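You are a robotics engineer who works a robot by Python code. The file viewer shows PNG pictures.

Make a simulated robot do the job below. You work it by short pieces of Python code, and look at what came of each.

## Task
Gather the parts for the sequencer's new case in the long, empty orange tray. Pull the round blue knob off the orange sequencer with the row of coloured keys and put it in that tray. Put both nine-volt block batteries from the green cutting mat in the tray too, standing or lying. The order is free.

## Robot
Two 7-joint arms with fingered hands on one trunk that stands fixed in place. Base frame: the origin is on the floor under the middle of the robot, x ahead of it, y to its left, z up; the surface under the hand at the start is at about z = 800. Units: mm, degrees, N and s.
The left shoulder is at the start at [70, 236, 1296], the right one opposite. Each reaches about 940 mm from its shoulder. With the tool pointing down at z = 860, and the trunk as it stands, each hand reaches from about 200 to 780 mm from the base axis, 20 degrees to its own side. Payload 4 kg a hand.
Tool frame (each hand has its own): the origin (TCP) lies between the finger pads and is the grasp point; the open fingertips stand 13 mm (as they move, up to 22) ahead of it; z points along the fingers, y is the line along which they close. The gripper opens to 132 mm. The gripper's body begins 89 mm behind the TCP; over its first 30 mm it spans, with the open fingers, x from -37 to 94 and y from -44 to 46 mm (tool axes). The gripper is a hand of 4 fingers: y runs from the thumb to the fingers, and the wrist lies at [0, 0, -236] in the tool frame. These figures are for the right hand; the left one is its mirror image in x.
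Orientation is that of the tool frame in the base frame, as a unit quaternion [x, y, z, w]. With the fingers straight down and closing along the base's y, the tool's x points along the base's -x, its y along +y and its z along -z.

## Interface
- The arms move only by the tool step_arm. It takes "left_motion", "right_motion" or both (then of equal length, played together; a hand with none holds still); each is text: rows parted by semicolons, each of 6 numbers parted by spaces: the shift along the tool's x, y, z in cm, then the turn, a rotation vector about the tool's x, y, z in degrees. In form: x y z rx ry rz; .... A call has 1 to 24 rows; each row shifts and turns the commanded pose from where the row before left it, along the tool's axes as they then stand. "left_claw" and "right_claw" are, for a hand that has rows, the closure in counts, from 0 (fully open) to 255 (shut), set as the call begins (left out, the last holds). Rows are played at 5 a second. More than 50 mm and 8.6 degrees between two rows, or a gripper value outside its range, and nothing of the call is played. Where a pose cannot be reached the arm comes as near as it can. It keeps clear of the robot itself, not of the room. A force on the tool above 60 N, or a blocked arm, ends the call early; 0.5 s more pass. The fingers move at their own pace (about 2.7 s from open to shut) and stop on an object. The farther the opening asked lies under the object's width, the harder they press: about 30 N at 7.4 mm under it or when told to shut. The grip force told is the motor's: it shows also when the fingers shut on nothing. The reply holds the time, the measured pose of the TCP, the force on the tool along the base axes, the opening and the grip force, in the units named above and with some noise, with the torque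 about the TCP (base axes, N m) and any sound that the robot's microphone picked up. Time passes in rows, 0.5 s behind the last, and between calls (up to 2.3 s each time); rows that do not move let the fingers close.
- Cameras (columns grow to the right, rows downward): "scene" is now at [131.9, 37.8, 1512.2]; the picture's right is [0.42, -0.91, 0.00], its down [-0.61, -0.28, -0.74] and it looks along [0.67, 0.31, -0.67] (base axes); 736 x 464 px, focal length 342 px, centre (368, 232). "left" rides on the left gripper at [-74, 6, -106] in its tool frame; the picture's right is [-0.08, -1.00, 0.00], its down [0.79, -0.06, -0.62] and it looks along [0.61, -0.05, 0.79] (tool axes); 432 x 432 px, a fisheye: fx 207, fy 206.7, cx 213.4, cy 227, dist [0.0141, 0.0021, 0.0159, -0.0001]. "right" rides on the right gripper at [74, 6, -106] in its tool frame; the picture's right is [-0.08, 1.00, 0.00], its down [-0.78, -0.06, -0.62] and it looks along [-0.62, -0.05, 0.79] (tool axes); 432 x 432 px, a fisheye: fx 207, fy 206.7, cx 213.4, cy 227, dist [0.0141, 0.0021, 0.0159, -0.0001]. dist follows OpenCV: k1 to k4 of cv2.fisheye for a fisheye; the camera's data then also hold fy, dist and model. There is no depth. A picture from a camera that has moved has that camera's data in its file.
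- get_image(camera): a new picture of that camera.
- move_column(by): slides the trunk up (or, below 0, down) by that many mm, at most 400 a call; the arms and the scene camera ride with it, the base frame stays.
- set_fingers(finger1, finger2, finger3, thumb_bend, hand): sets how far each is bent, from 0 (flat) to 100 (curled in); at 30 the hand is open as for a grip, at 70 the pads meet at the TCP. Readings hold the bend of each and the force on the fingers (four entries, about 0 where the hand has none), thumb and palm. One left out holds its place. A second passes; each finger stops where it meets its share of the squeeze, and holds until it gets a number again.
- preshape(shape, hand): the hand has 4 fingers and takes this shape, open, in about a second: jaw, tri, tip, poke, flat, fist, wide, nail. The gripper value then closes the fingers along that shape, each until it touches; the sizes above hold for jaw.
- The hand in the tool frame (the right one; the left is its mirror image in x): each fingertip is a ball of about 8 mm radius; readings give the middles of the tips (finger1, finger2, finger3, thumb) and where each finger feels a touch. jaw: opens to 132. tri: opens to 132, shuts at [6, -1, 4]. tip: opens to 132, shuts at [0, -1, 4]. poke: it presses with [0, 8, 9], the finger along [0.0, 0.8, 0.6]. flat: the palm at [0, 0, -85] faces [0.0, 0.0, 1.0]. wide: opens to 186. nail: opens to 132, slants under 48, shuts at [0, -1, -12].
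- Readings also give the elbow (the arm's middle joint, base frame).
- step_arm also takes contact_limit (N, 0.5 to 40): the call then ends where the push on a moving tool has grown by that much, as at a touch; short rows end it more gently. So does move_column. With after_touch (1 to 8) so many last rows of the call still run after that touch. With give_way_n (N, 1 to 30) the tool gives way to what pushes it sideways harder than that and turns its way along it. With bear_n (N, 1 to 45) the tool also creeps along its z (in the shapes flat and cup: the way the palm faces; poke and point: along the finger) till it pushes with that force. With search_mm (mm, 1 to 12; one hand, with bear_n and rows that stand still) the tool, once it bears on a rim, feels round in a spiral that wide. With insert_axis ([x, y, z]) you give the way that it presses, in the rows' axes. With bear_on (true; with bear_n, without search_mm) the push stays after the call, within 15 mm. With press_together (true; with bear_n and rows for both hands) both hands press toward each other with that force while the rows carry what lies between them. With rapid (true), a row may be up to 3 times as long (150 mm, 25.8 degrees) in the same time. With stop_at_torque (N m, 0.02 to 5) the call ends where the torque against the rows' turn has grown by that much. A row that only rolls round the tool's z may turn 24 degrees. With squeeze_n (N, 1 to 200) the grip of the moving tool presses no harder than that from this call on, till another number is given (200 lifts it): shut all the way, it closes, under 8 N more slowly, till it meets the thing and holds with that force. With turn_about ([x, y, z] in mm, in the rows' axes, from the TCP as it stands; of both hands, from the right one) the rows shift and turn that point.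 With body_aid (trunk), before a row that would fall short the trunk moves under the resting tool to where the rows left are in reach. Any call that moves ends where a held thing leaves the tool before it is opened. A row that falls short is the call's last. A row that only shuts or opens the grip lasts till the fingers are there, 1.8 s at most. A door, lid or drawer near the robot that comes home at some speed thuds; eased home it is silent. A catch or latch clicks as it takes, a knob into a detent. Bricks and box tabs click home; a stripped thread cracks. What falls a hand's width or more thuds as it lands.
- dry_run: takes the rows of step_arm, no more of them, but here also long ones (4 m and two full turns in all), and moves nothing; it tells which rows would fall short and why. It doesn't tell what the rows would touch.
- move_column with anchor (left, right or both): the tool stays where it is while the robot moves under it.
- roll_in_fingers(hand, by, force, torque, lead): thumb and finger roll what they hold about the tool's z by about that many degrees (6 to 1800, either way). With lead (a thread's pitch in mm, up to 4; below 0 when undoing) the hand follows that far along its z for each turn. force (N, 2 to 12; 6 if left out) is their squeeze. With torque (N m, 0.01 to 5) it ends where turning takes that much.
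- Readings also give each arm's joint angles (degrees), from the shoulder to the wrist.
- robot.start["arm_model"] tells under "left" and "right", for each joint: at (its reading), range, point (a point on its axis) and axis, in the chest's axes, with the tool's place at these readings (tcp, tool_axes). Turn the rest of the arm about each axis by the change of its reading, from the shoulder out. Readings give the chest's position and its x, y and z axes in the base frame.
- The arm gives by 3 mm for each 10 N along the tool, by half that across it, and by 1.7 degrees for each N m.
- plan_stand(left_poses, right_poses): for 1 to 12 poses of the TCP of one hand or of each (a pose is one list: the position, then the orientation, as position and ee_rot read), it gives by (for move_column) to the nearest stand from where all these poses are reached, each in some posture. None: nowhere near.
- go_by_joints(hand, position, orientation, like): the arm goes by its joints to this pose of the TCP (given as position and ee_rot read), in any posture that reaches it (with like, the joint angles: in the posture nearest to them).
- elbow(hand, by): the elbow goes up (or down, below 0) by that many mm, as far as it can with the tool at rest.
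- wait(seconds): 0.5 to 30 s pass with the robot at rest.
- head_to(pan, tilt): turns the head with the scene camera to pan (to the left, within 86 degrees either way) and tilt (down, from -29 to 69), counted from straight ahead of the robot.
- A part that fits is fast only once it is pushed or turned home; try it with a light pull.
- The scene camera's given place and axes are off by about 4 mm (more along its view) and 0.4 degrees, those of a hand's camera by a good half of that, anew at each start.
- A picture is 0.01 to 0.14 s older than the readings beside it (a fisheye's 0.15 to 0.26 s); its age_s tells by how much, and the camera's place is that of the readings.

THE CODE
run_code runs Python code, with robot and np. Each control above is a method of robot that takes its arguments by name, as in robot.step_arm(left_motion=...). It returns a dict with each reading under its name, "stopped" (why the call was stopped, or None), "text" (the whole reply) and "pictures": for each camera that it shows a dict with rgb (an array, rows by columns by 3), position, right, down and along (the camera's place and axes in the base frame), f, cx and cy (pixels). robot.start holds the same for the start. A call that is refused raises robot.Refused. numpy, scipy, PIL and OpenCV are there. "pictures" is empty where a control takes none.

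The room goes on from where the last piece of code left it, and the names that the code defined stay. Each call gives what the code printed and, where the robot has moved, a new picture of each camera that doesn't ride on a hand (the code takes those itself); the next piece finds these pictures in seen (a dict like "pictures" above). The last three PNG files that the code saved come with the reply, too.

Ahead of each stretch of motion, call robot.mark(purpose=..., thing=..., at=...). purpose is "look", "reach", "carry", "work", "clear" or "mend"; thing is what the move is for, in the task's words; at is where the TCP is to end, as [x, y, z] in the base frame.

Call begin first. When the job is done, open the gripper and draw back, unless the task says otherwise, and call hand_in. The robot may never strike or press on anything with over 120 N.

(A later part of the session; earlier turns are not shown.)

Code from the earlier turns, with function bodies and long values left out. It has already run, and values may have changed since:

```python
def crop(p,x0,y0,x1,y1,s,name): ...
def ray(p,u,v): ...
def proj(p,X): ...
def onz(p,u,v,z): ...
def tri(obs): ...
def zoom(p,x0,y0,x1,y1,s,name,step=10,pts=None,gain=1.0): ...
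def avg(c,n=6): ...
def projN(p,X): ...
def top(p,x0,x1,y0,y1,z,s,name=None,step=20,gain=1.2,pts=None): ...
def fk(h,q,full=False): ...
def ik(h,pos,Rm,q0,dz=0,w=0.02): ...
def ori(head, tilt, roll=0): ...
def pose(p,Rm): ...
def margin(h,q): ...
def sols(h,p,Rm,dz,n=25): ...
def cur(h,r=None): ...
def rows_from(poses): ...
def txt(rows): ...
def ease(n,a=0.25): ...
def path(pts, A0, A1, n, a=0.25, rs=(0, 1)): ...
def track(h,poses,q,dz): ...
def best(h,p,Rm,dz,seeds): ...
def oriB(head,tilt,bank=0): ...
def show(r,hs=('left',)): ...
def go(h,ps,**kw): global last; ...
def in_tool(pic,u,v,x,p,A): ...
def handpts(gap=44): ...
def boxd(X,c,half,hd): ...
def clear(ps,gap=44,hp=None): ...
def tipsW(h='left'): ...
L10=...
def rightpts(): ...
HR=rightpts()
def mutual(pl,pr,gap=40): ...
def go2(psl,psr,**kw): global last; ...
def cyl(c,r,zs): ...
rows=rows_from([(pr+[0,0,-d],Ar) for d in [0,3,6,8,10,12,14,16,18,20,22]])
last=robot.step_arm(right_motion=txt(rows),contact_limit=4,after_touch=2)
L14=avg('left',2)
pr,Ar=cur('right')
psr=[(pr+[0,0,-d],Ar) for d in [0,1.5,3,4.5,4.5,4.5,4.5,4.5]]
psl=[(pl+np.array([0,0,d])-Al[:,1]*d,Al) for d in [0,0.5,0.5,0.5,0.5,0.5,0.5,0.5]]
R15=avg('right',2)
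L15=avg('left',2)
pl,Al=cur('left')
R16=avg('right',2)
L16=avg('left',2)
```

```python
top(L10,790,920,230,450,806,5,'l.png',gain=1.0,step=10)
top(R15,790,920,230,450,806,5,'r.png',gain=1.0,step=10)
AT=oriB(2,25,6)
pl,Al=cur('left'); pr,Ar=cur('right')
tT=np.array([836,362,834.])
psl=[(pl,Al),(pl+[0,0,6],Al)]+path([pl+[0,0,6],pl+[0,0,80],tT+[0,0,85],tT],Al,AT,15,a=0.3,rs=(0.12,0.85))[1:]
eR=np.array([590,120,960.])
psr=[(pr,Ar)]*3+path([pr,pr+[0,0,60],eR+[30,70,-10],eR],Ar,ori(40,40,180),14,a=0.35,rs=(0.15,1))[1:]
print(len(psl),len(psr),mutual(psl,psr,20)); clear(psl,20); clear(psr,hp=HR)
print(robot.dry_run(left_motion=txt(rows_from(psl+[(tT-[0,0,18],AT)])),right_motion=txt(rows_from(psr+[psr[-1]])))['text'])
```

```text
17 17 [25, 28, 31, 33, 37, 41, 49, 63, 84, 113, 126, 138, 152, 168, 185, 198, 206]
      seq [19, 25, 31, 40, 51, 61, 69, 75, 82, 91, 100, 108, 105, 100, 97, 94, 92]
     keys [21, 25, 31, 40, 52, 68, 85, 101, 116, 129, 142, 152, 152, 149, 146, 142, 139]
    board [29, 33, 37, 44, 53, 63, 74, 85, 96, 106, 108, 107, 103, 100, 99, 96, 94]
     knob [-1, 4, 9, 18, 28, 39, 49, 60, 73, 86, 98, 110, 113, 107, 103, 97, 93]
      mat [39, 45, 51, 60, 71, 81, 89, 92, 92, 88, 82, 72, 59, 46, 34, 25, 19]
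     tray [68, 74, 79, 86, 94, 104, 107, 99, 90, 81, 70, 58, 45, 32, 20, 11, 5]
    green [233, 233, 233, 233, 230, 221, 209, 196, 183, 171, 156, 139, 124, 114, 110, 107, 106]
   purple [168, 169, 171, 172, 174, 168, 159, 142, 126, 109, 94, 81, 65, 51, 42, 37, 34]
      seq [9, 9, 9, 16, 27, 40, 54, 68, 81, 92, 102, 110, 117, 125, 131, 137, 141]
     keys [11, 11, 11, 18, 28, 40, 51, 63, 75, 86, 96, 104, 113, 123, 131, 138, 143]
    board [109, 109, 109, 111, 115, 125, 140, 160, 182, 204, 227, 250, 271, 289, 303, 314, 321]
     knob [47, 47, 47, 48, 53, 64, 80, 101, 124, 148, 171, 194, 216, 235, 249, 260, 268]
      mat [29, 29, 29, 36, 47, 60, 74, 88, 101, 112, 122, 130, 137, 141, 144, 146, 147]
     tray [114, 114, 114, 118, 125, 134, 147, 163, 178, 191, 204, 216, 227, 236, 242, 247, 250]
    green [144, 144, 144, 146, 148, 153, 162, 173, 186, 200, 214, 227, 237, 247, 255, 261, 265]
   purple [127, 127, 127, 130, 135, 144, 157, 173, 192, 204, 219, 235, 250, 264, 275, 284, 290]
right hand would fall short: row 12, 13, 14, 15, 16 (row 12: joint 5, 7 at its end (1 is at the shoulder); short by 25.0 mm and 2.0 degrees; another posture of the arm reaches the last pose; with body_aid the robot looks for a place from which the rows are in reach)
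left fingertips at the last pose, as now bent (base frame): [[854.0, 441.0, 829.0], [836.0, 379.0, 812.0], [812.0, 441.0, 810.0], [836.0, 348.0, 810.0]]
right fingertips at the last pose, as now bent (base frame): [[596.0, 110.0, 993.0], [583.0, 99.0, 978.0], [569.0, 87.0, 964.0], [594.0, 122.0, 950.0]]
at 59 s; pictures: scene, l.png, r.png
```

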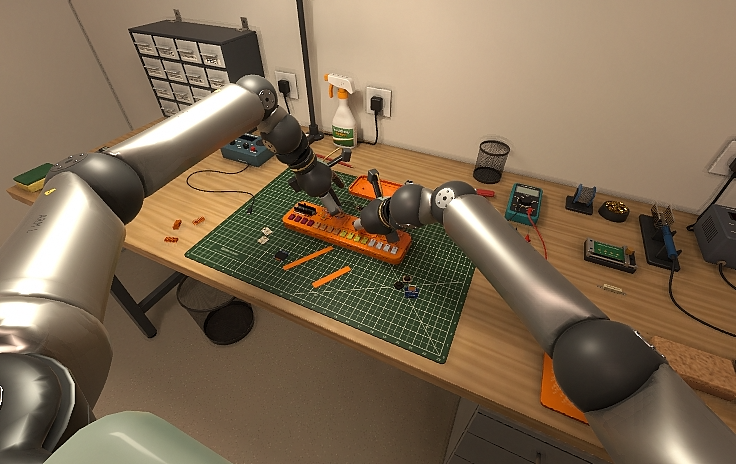

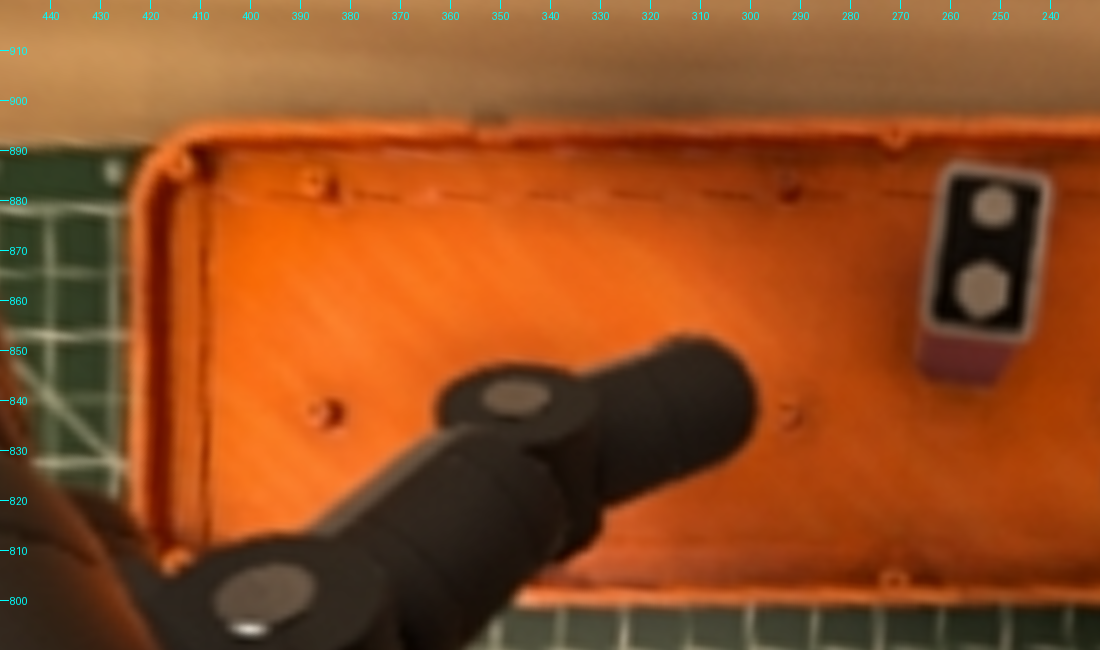

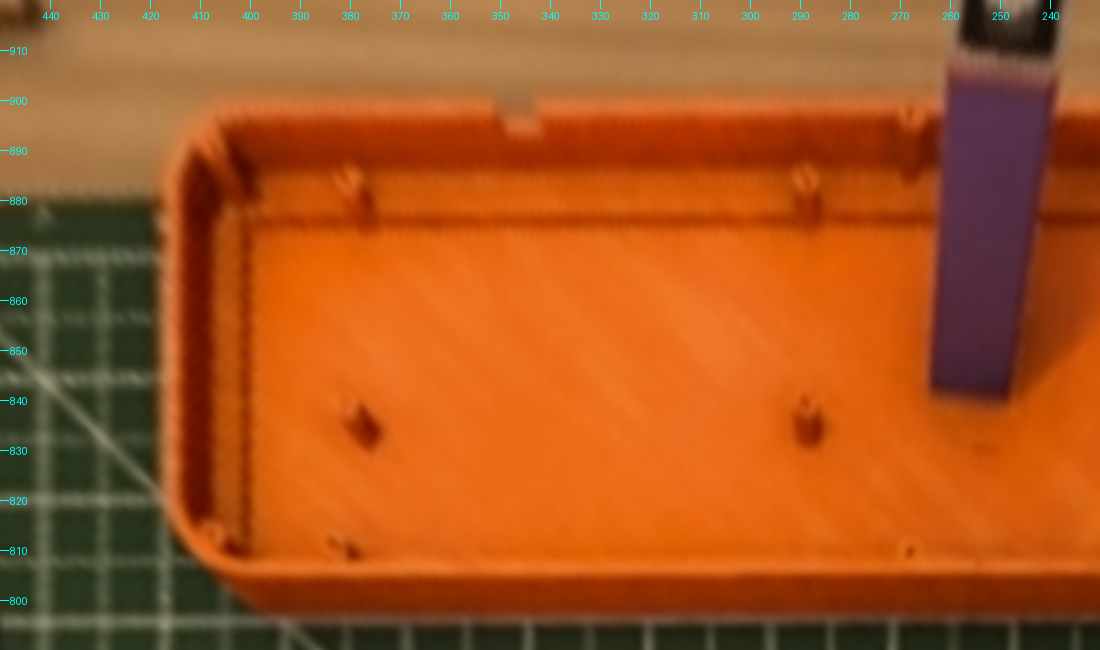

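```python
AT=oriB(2,29,7.5)
tT=np.array([850.5,357,836.])
psl=[(pl,Al),(pl+[0,0,6],Al)]+path([pl+[0,0,6],pl+[0,0,80],tT+[0,0,80],tT],Al,AT,15,a=0.3,rs=(0.12,0.85))[1:]
for eR,AR in [([600,150,930.],ori(65,42,180)),([610,120,930.],ori(75,40,180)),([600,170,920.],ori(60,45,180))]:
    eR=np.array(eR)
    psr=[(pr,Ar)]*3+path([pr,pr+[0,0,55],eR+[25,55,-10],eR],Ar,AR,14,a=0.35,rs=(0.15,1))[1:]
    d=robot.dry_run(left_motion=txt(rows_from(psl+[(tT-[0,0,20],AT)])),right_motion=txt(rows_from(psr+[psr[-1]])))['text']
    print(eR,mutual(psl,psr,20),d)
    if d.startswith('every row'): break
print(best('left',tT-[0,0,20],AT,-150,[np.array([66,19,-22,30,-45,-53,129.])]))
```

```text
[600. 150. 930.] [25, 28, 31, 34, 38, 43, 45, 57, 77, 103, 111, 117, 125, 136, 150, 160, 166] every row is in reach
left fingertips at the last pose, as now bent (base frame): [[868.0, 435.0, 832.0], [851.0, 374.0, 812.0], [828.0, 437.0, 810.0], [851.0, 343.0, 810.0]]
right fingertips at the last pose, as now bent (base frame): [[609.0, 142.0, 962.0], [602.0, 126.0, 947.0], [595.0, 110.0, 932.0], [602.0, 153.0, 919.0]]
[(0, 26, [68, 17, -23, 28, -39, -57, 130])]
at 59 s; pictures: scene
```

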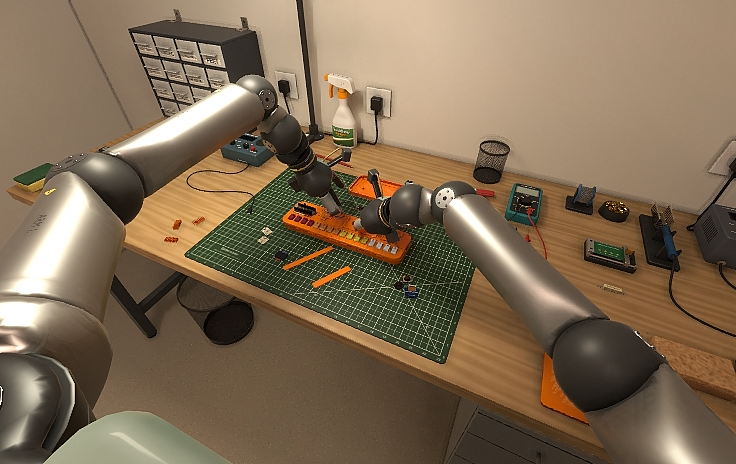

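```python
robot.mark(purpose='carry',thing='round blue knob',at=[851,357,820])
go2(psl,psr,squeeze_n=15)
print(tipsW())
L17=avg('left',3); R17=avg('right',3)
zoom(L17,60,100,360,320,4,'l.png',step=20,gain=1.0,pts=tipsW())
zoom(R17,130,50,330,220,6,'r.png',step=10,gain=1.1)
```

```text
t 63.0 stopped: None
left [852.8, 360.3, 833.7] F [-0.1, -0.3, 0.4] T [-0.03, 0.01, -0.01] gap 14.9 grip 6.3 ff [0.1, 6.4, 0.0, 0.0, 6.1, 0.0]
   tips [[-22.8, 77.8, 4.0], [-0.2, 14.1, 5.8], [23.7, 77.5, 3.7], [0.4, -19.1, 2.9]] q [82.0, 16.5, -58.1, 14.4, -54.2, -31.4, 156.9]
right [600.3, 151.0, 922.2] F [-0.2, 0.0, -0.9] T [0.0, 0.06, -0.01] gap 0.0 grip 0.2 ff [0.0, 0.1, 0.0, 0.1, 0.0, 0.1]
   tips [[22.7, 11.2, -33.6], [0.6, 10.7, -32.6], [-23.3, 11.7, -33.2], [0.4, 0.0, 4.2]] q [64.8, 6.5, -48.2, 84.8, -79.1, -29.2, 169.3]
  > left_touch: [-, [0.5, 7.7, 4.9], -, [2.5, -11.7, 2.8]]
  > left joints allow a turn about the tool's z of: [320.0, -160.0]
  > right joints allow a turn about the tool's z of: [0.0, -360.0]
   chest z 1146.1
aims [850.5 357.  836. ] [600. 150. 930.]
[array([872.1, 437.1, 851.4]), array([855.3, 375. , 830.6]), array([831.2, 438.4, 829.3]), array([854.5, 341.8, 828.5])]
at 63 s; pictures: scene, l.png, r.png
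```

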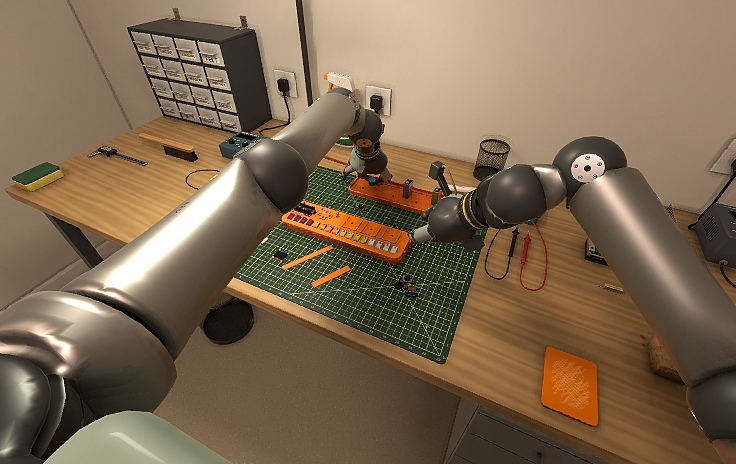

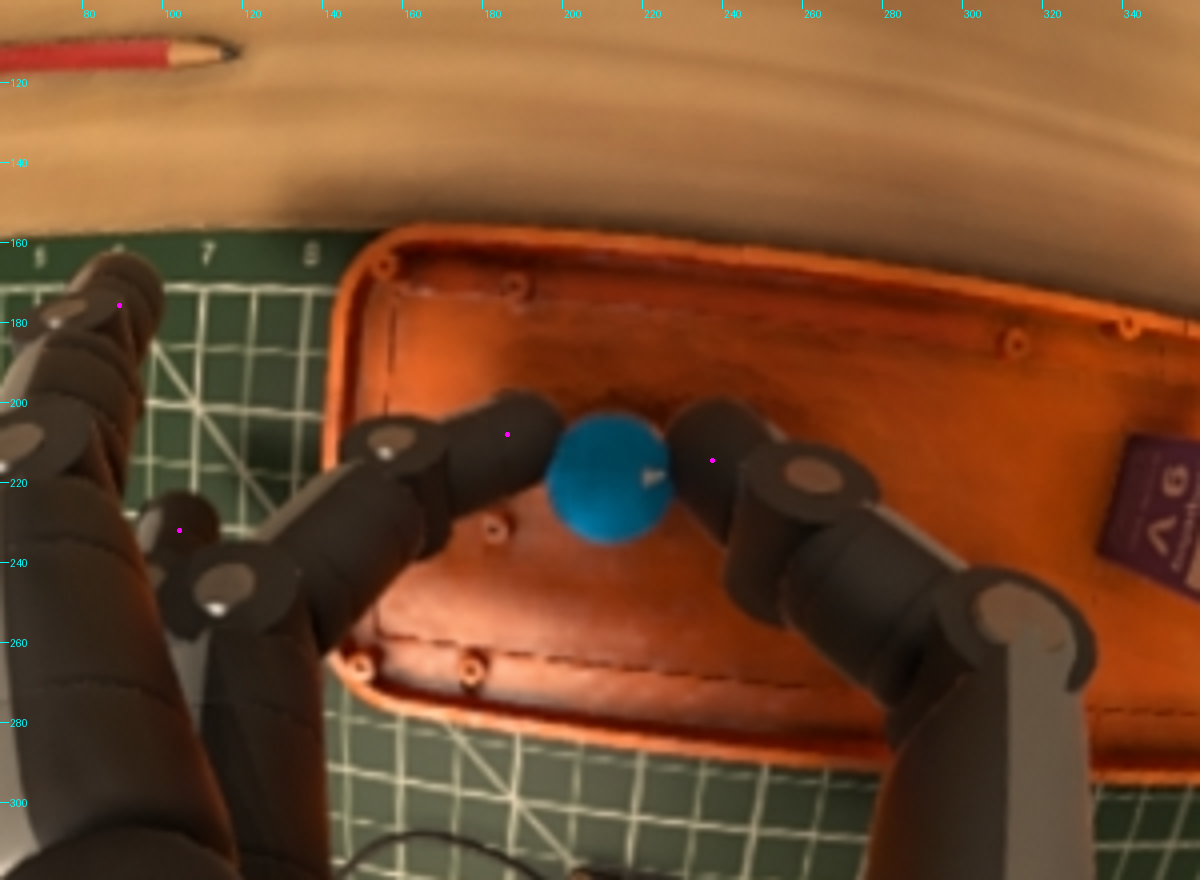

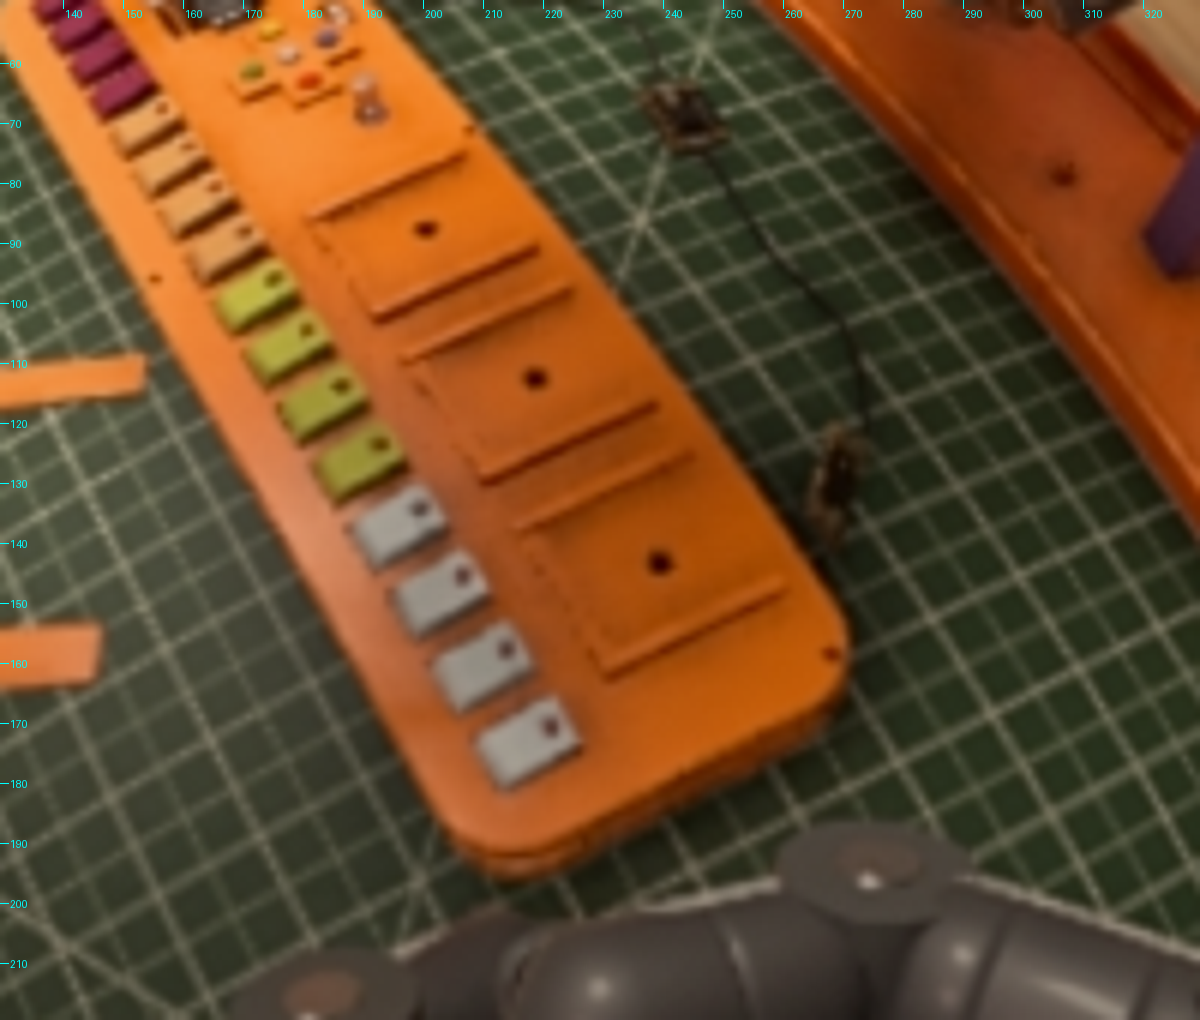

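```python
p,A=cur('left')
ps=[(p+[-min(d,8)*0.3,-min(d,8)*0.2,-d],A) for d in [0,3.5,7,9.5,12,14,16,18,20]]
print(robot.dry_run(left_motion=txt(rows_from(ps)))['text'])
go('left',ps,contact_limit=2.0)
print(tipsW())
L18=avg('left',3); S18=avg('scene',4)
zoom(L18,60,100,360,320,4,'l.png',step=20,gain=1.0,pts=tipsW())
zoom(S18,335,150,445,220,10,'s.png',gain=1.2)
```

```text
every row is in reach
left fingertips at the last pose, as now bent (base frame): [[865.0, 435.0, 833.0], [848.0, 372.0, 812.0], [825.0, 435.0, 810.0], [848.0, 340.0, 810.0]]
t 64.5 stopped: stopped in row 5 (left hand): the force on the tool changed by as much as was asked; the commanded pose now lies on the row's line, as far along as the tool got
left [850.8, 358.4, 825.2] F [0.4, 0.1, -0.5] T [0.05, 0.0, 0.02] gap 15.0 grip 8.3 ff [0.0, 7.0, 0.0, 0.1, 6.7, 0.0]
   tips [[-22.8, 77.8, 4.0], [-0.2, 14.1, 5.8], [22.9, 77.2, 4.0], [0.1, -17.3, 2.5]] q [78.8, 19.1, -53.4, 21.1, -54.4, -36.2, 157.0]
  > left_touch: [-, [1.7, 8.8, 4.0], -, [2.3, -10.5, 3.2]]
  > left joints allow a turn about the tool's z of: [330.0, -160.0]
  > stopped in row 5 (left hand): the force on the tool changed by as much as was asked; the commanded pose now lies on the row's line, as far along as the tool got
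   chest z 1144.0
   aim [850.4 358.7 813.7]
[array([870.1, 435.2, 842.9]), array([853.3, 373.1, 822.1]), array([830.1, 436.2, 820.9]), array([852.5, 341.6, 820.7])]
at 64 s; pictures: scene, l.png, s.png
```

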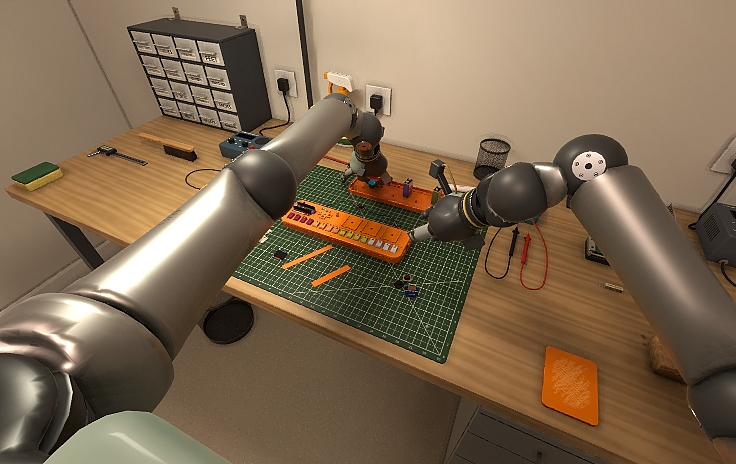

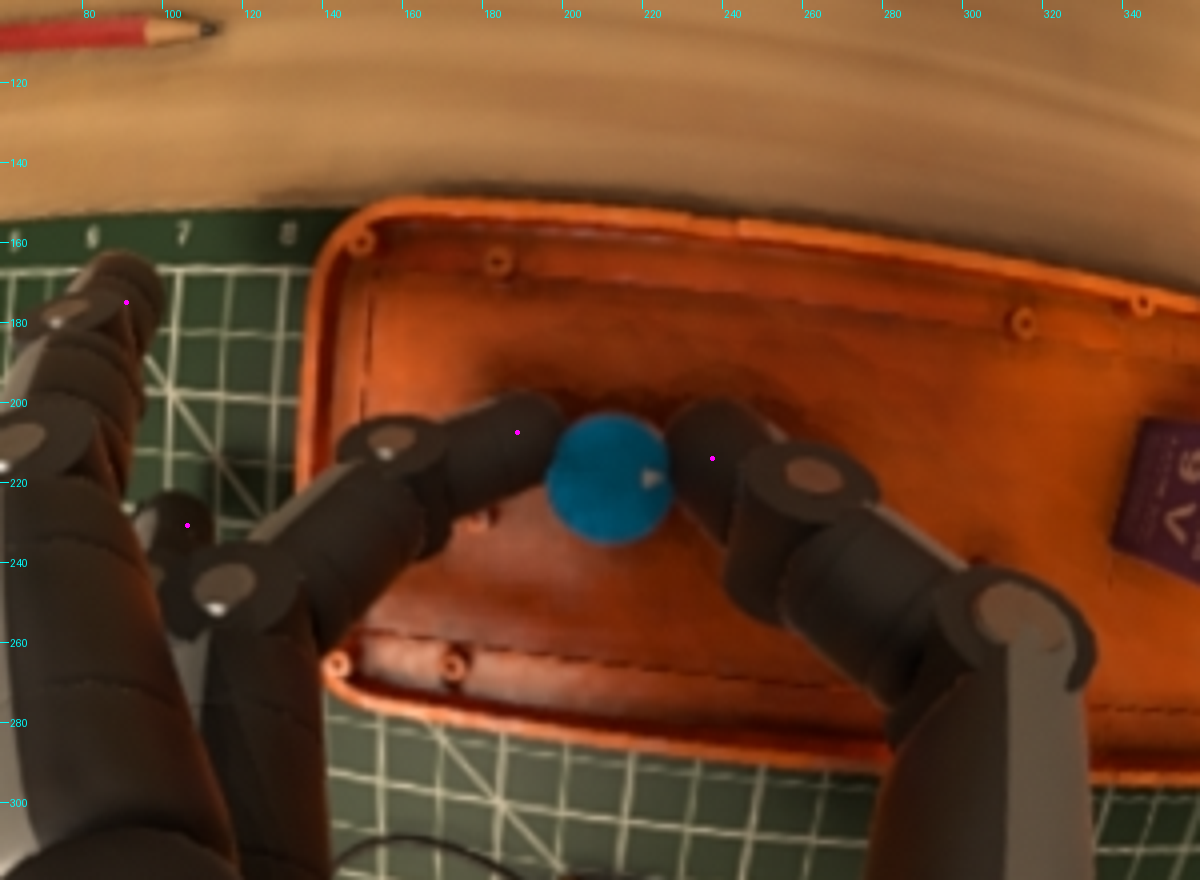

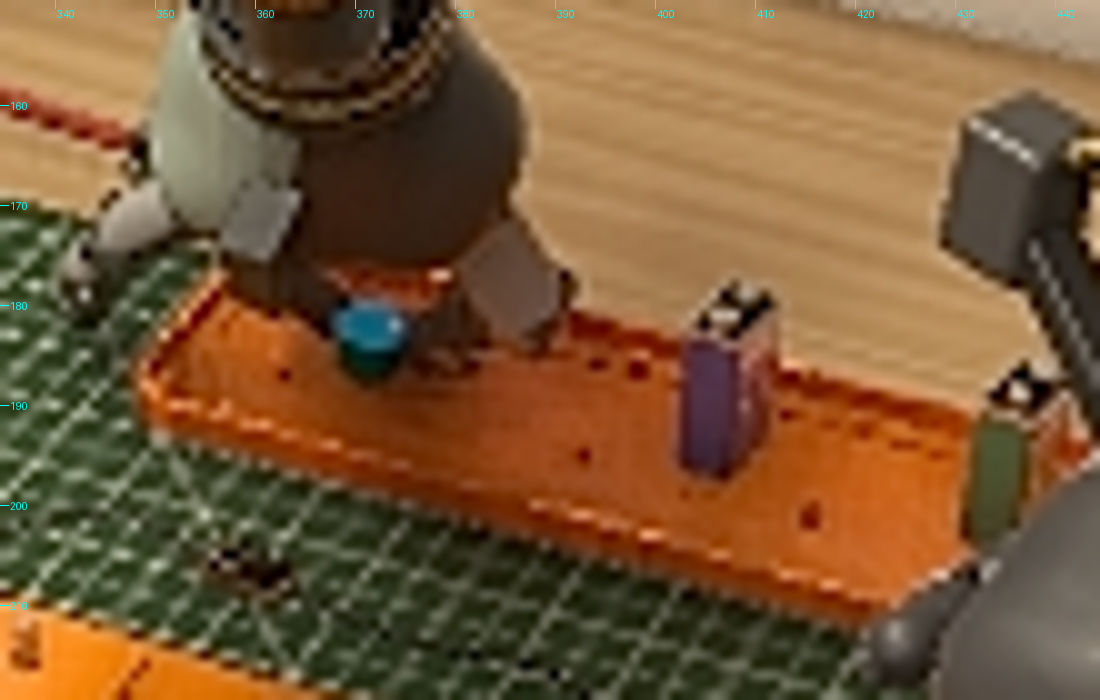

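```python
p,A=cur('left')
e=np.array([735,400,945.])
ps=[(p,A)]*3+[(p+[0,0,1],A)]+path([p+[0,0,1],p+[-5,0,60],e+[45,-15,-10],e],A,oriB(-5,32,4),10,a=0.35,rs=(0.2,1))[1:]
d=robot.dry_run(left_motion=txt(rows_from(ps)))['text']; print(d)
if d.startswith('every row'):
    robot.mark(purpose='clear',thing='round blue knob',at=e.round().tolist())
    go('left',ps,left_claw=188)
    L19=avg('left',3); S19=avg('scene',4); R19=avg('right',3)
    zoom(L19,0,0,432,432,2.6,'l.png',step=50,gain=1.0)
    zoom(S19,250,140,490,330,5,'s.png',gain=1.1)
    zoom(R19,0,0,432,432,2.6,'r.png',step=50,gain=1.0)
```

```text
every row is in reach
left fingertips at the last pose, as now bent (base frame): [[759.0, 474.0, 961.0], [734.0, 413.0, 943.0], [720.0, 479.0, 936.0], [731.0, 382.0, 943.0]]
t 71.2 stopped: None
left [732.0, 401.9, 947.4] F [0.3, -0.9, -0.1] T [-0.01, 0.01, 0.0] gap 34.9 grip 0.1 ff [0.0, 0.0, 0.1, 0.1, 0.0, 0.0]
   tips [[-23.0, 101.7, -11.9], [0.1, 25.6, 4.8], [22.5, 101.4, -11.5], [-0.4, -26.9, 2.5]] q [47.1, 4.9, 20.8, 86.8, -8.6, -102.2, 70.9]
  > left joints allow a turn about the tool's z of: [290.0, -160.0]
   chest z 1145.3
   aim [735. 400. 945.]
at 71 s; pictures: scene, l.png, s.png, r.png
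```

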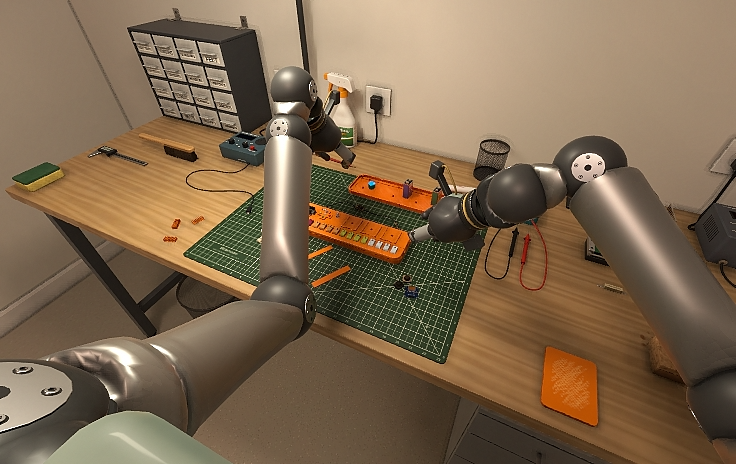

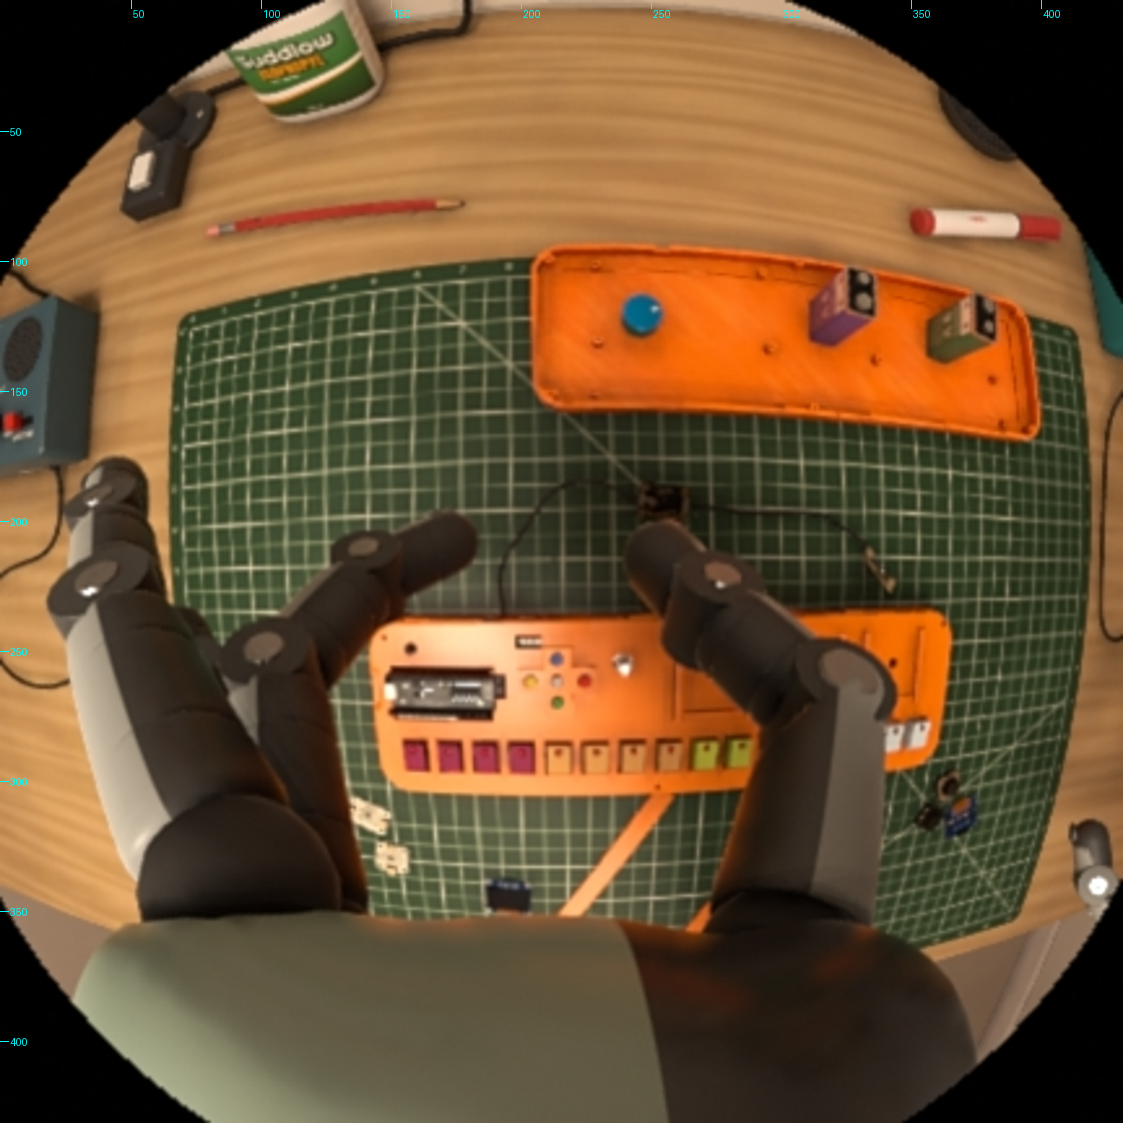

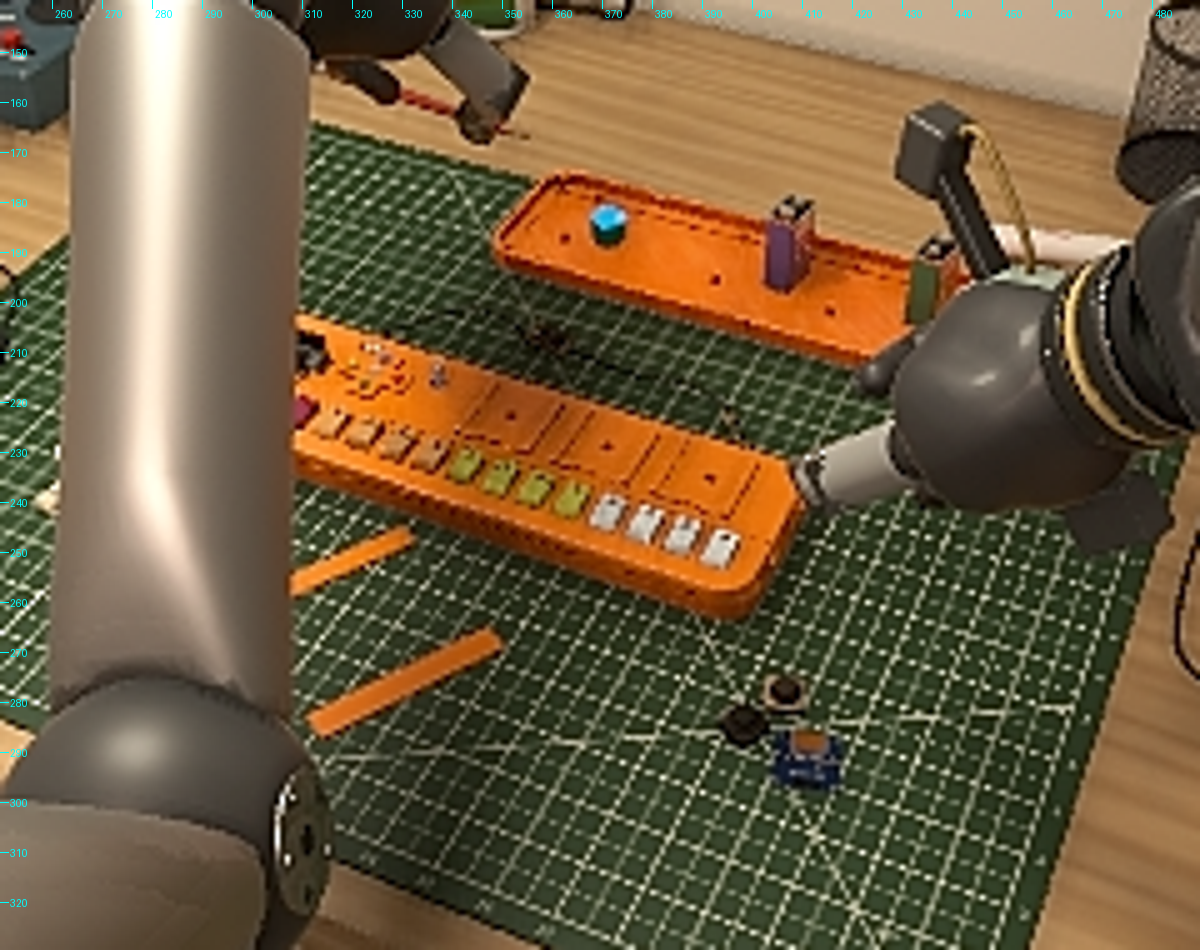

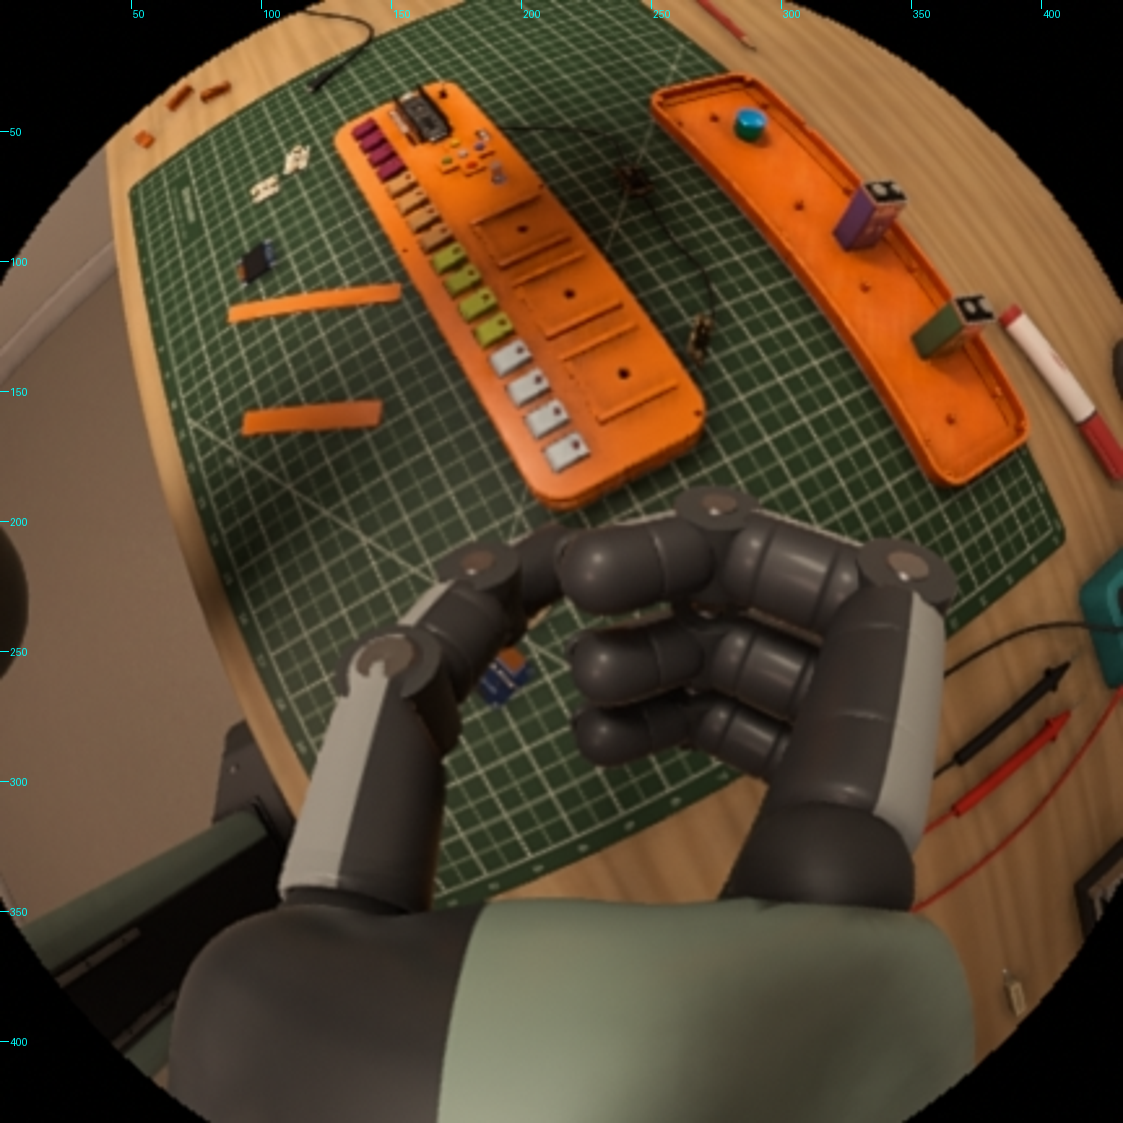

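Request:
hand_in()

```text
Handed in.
```

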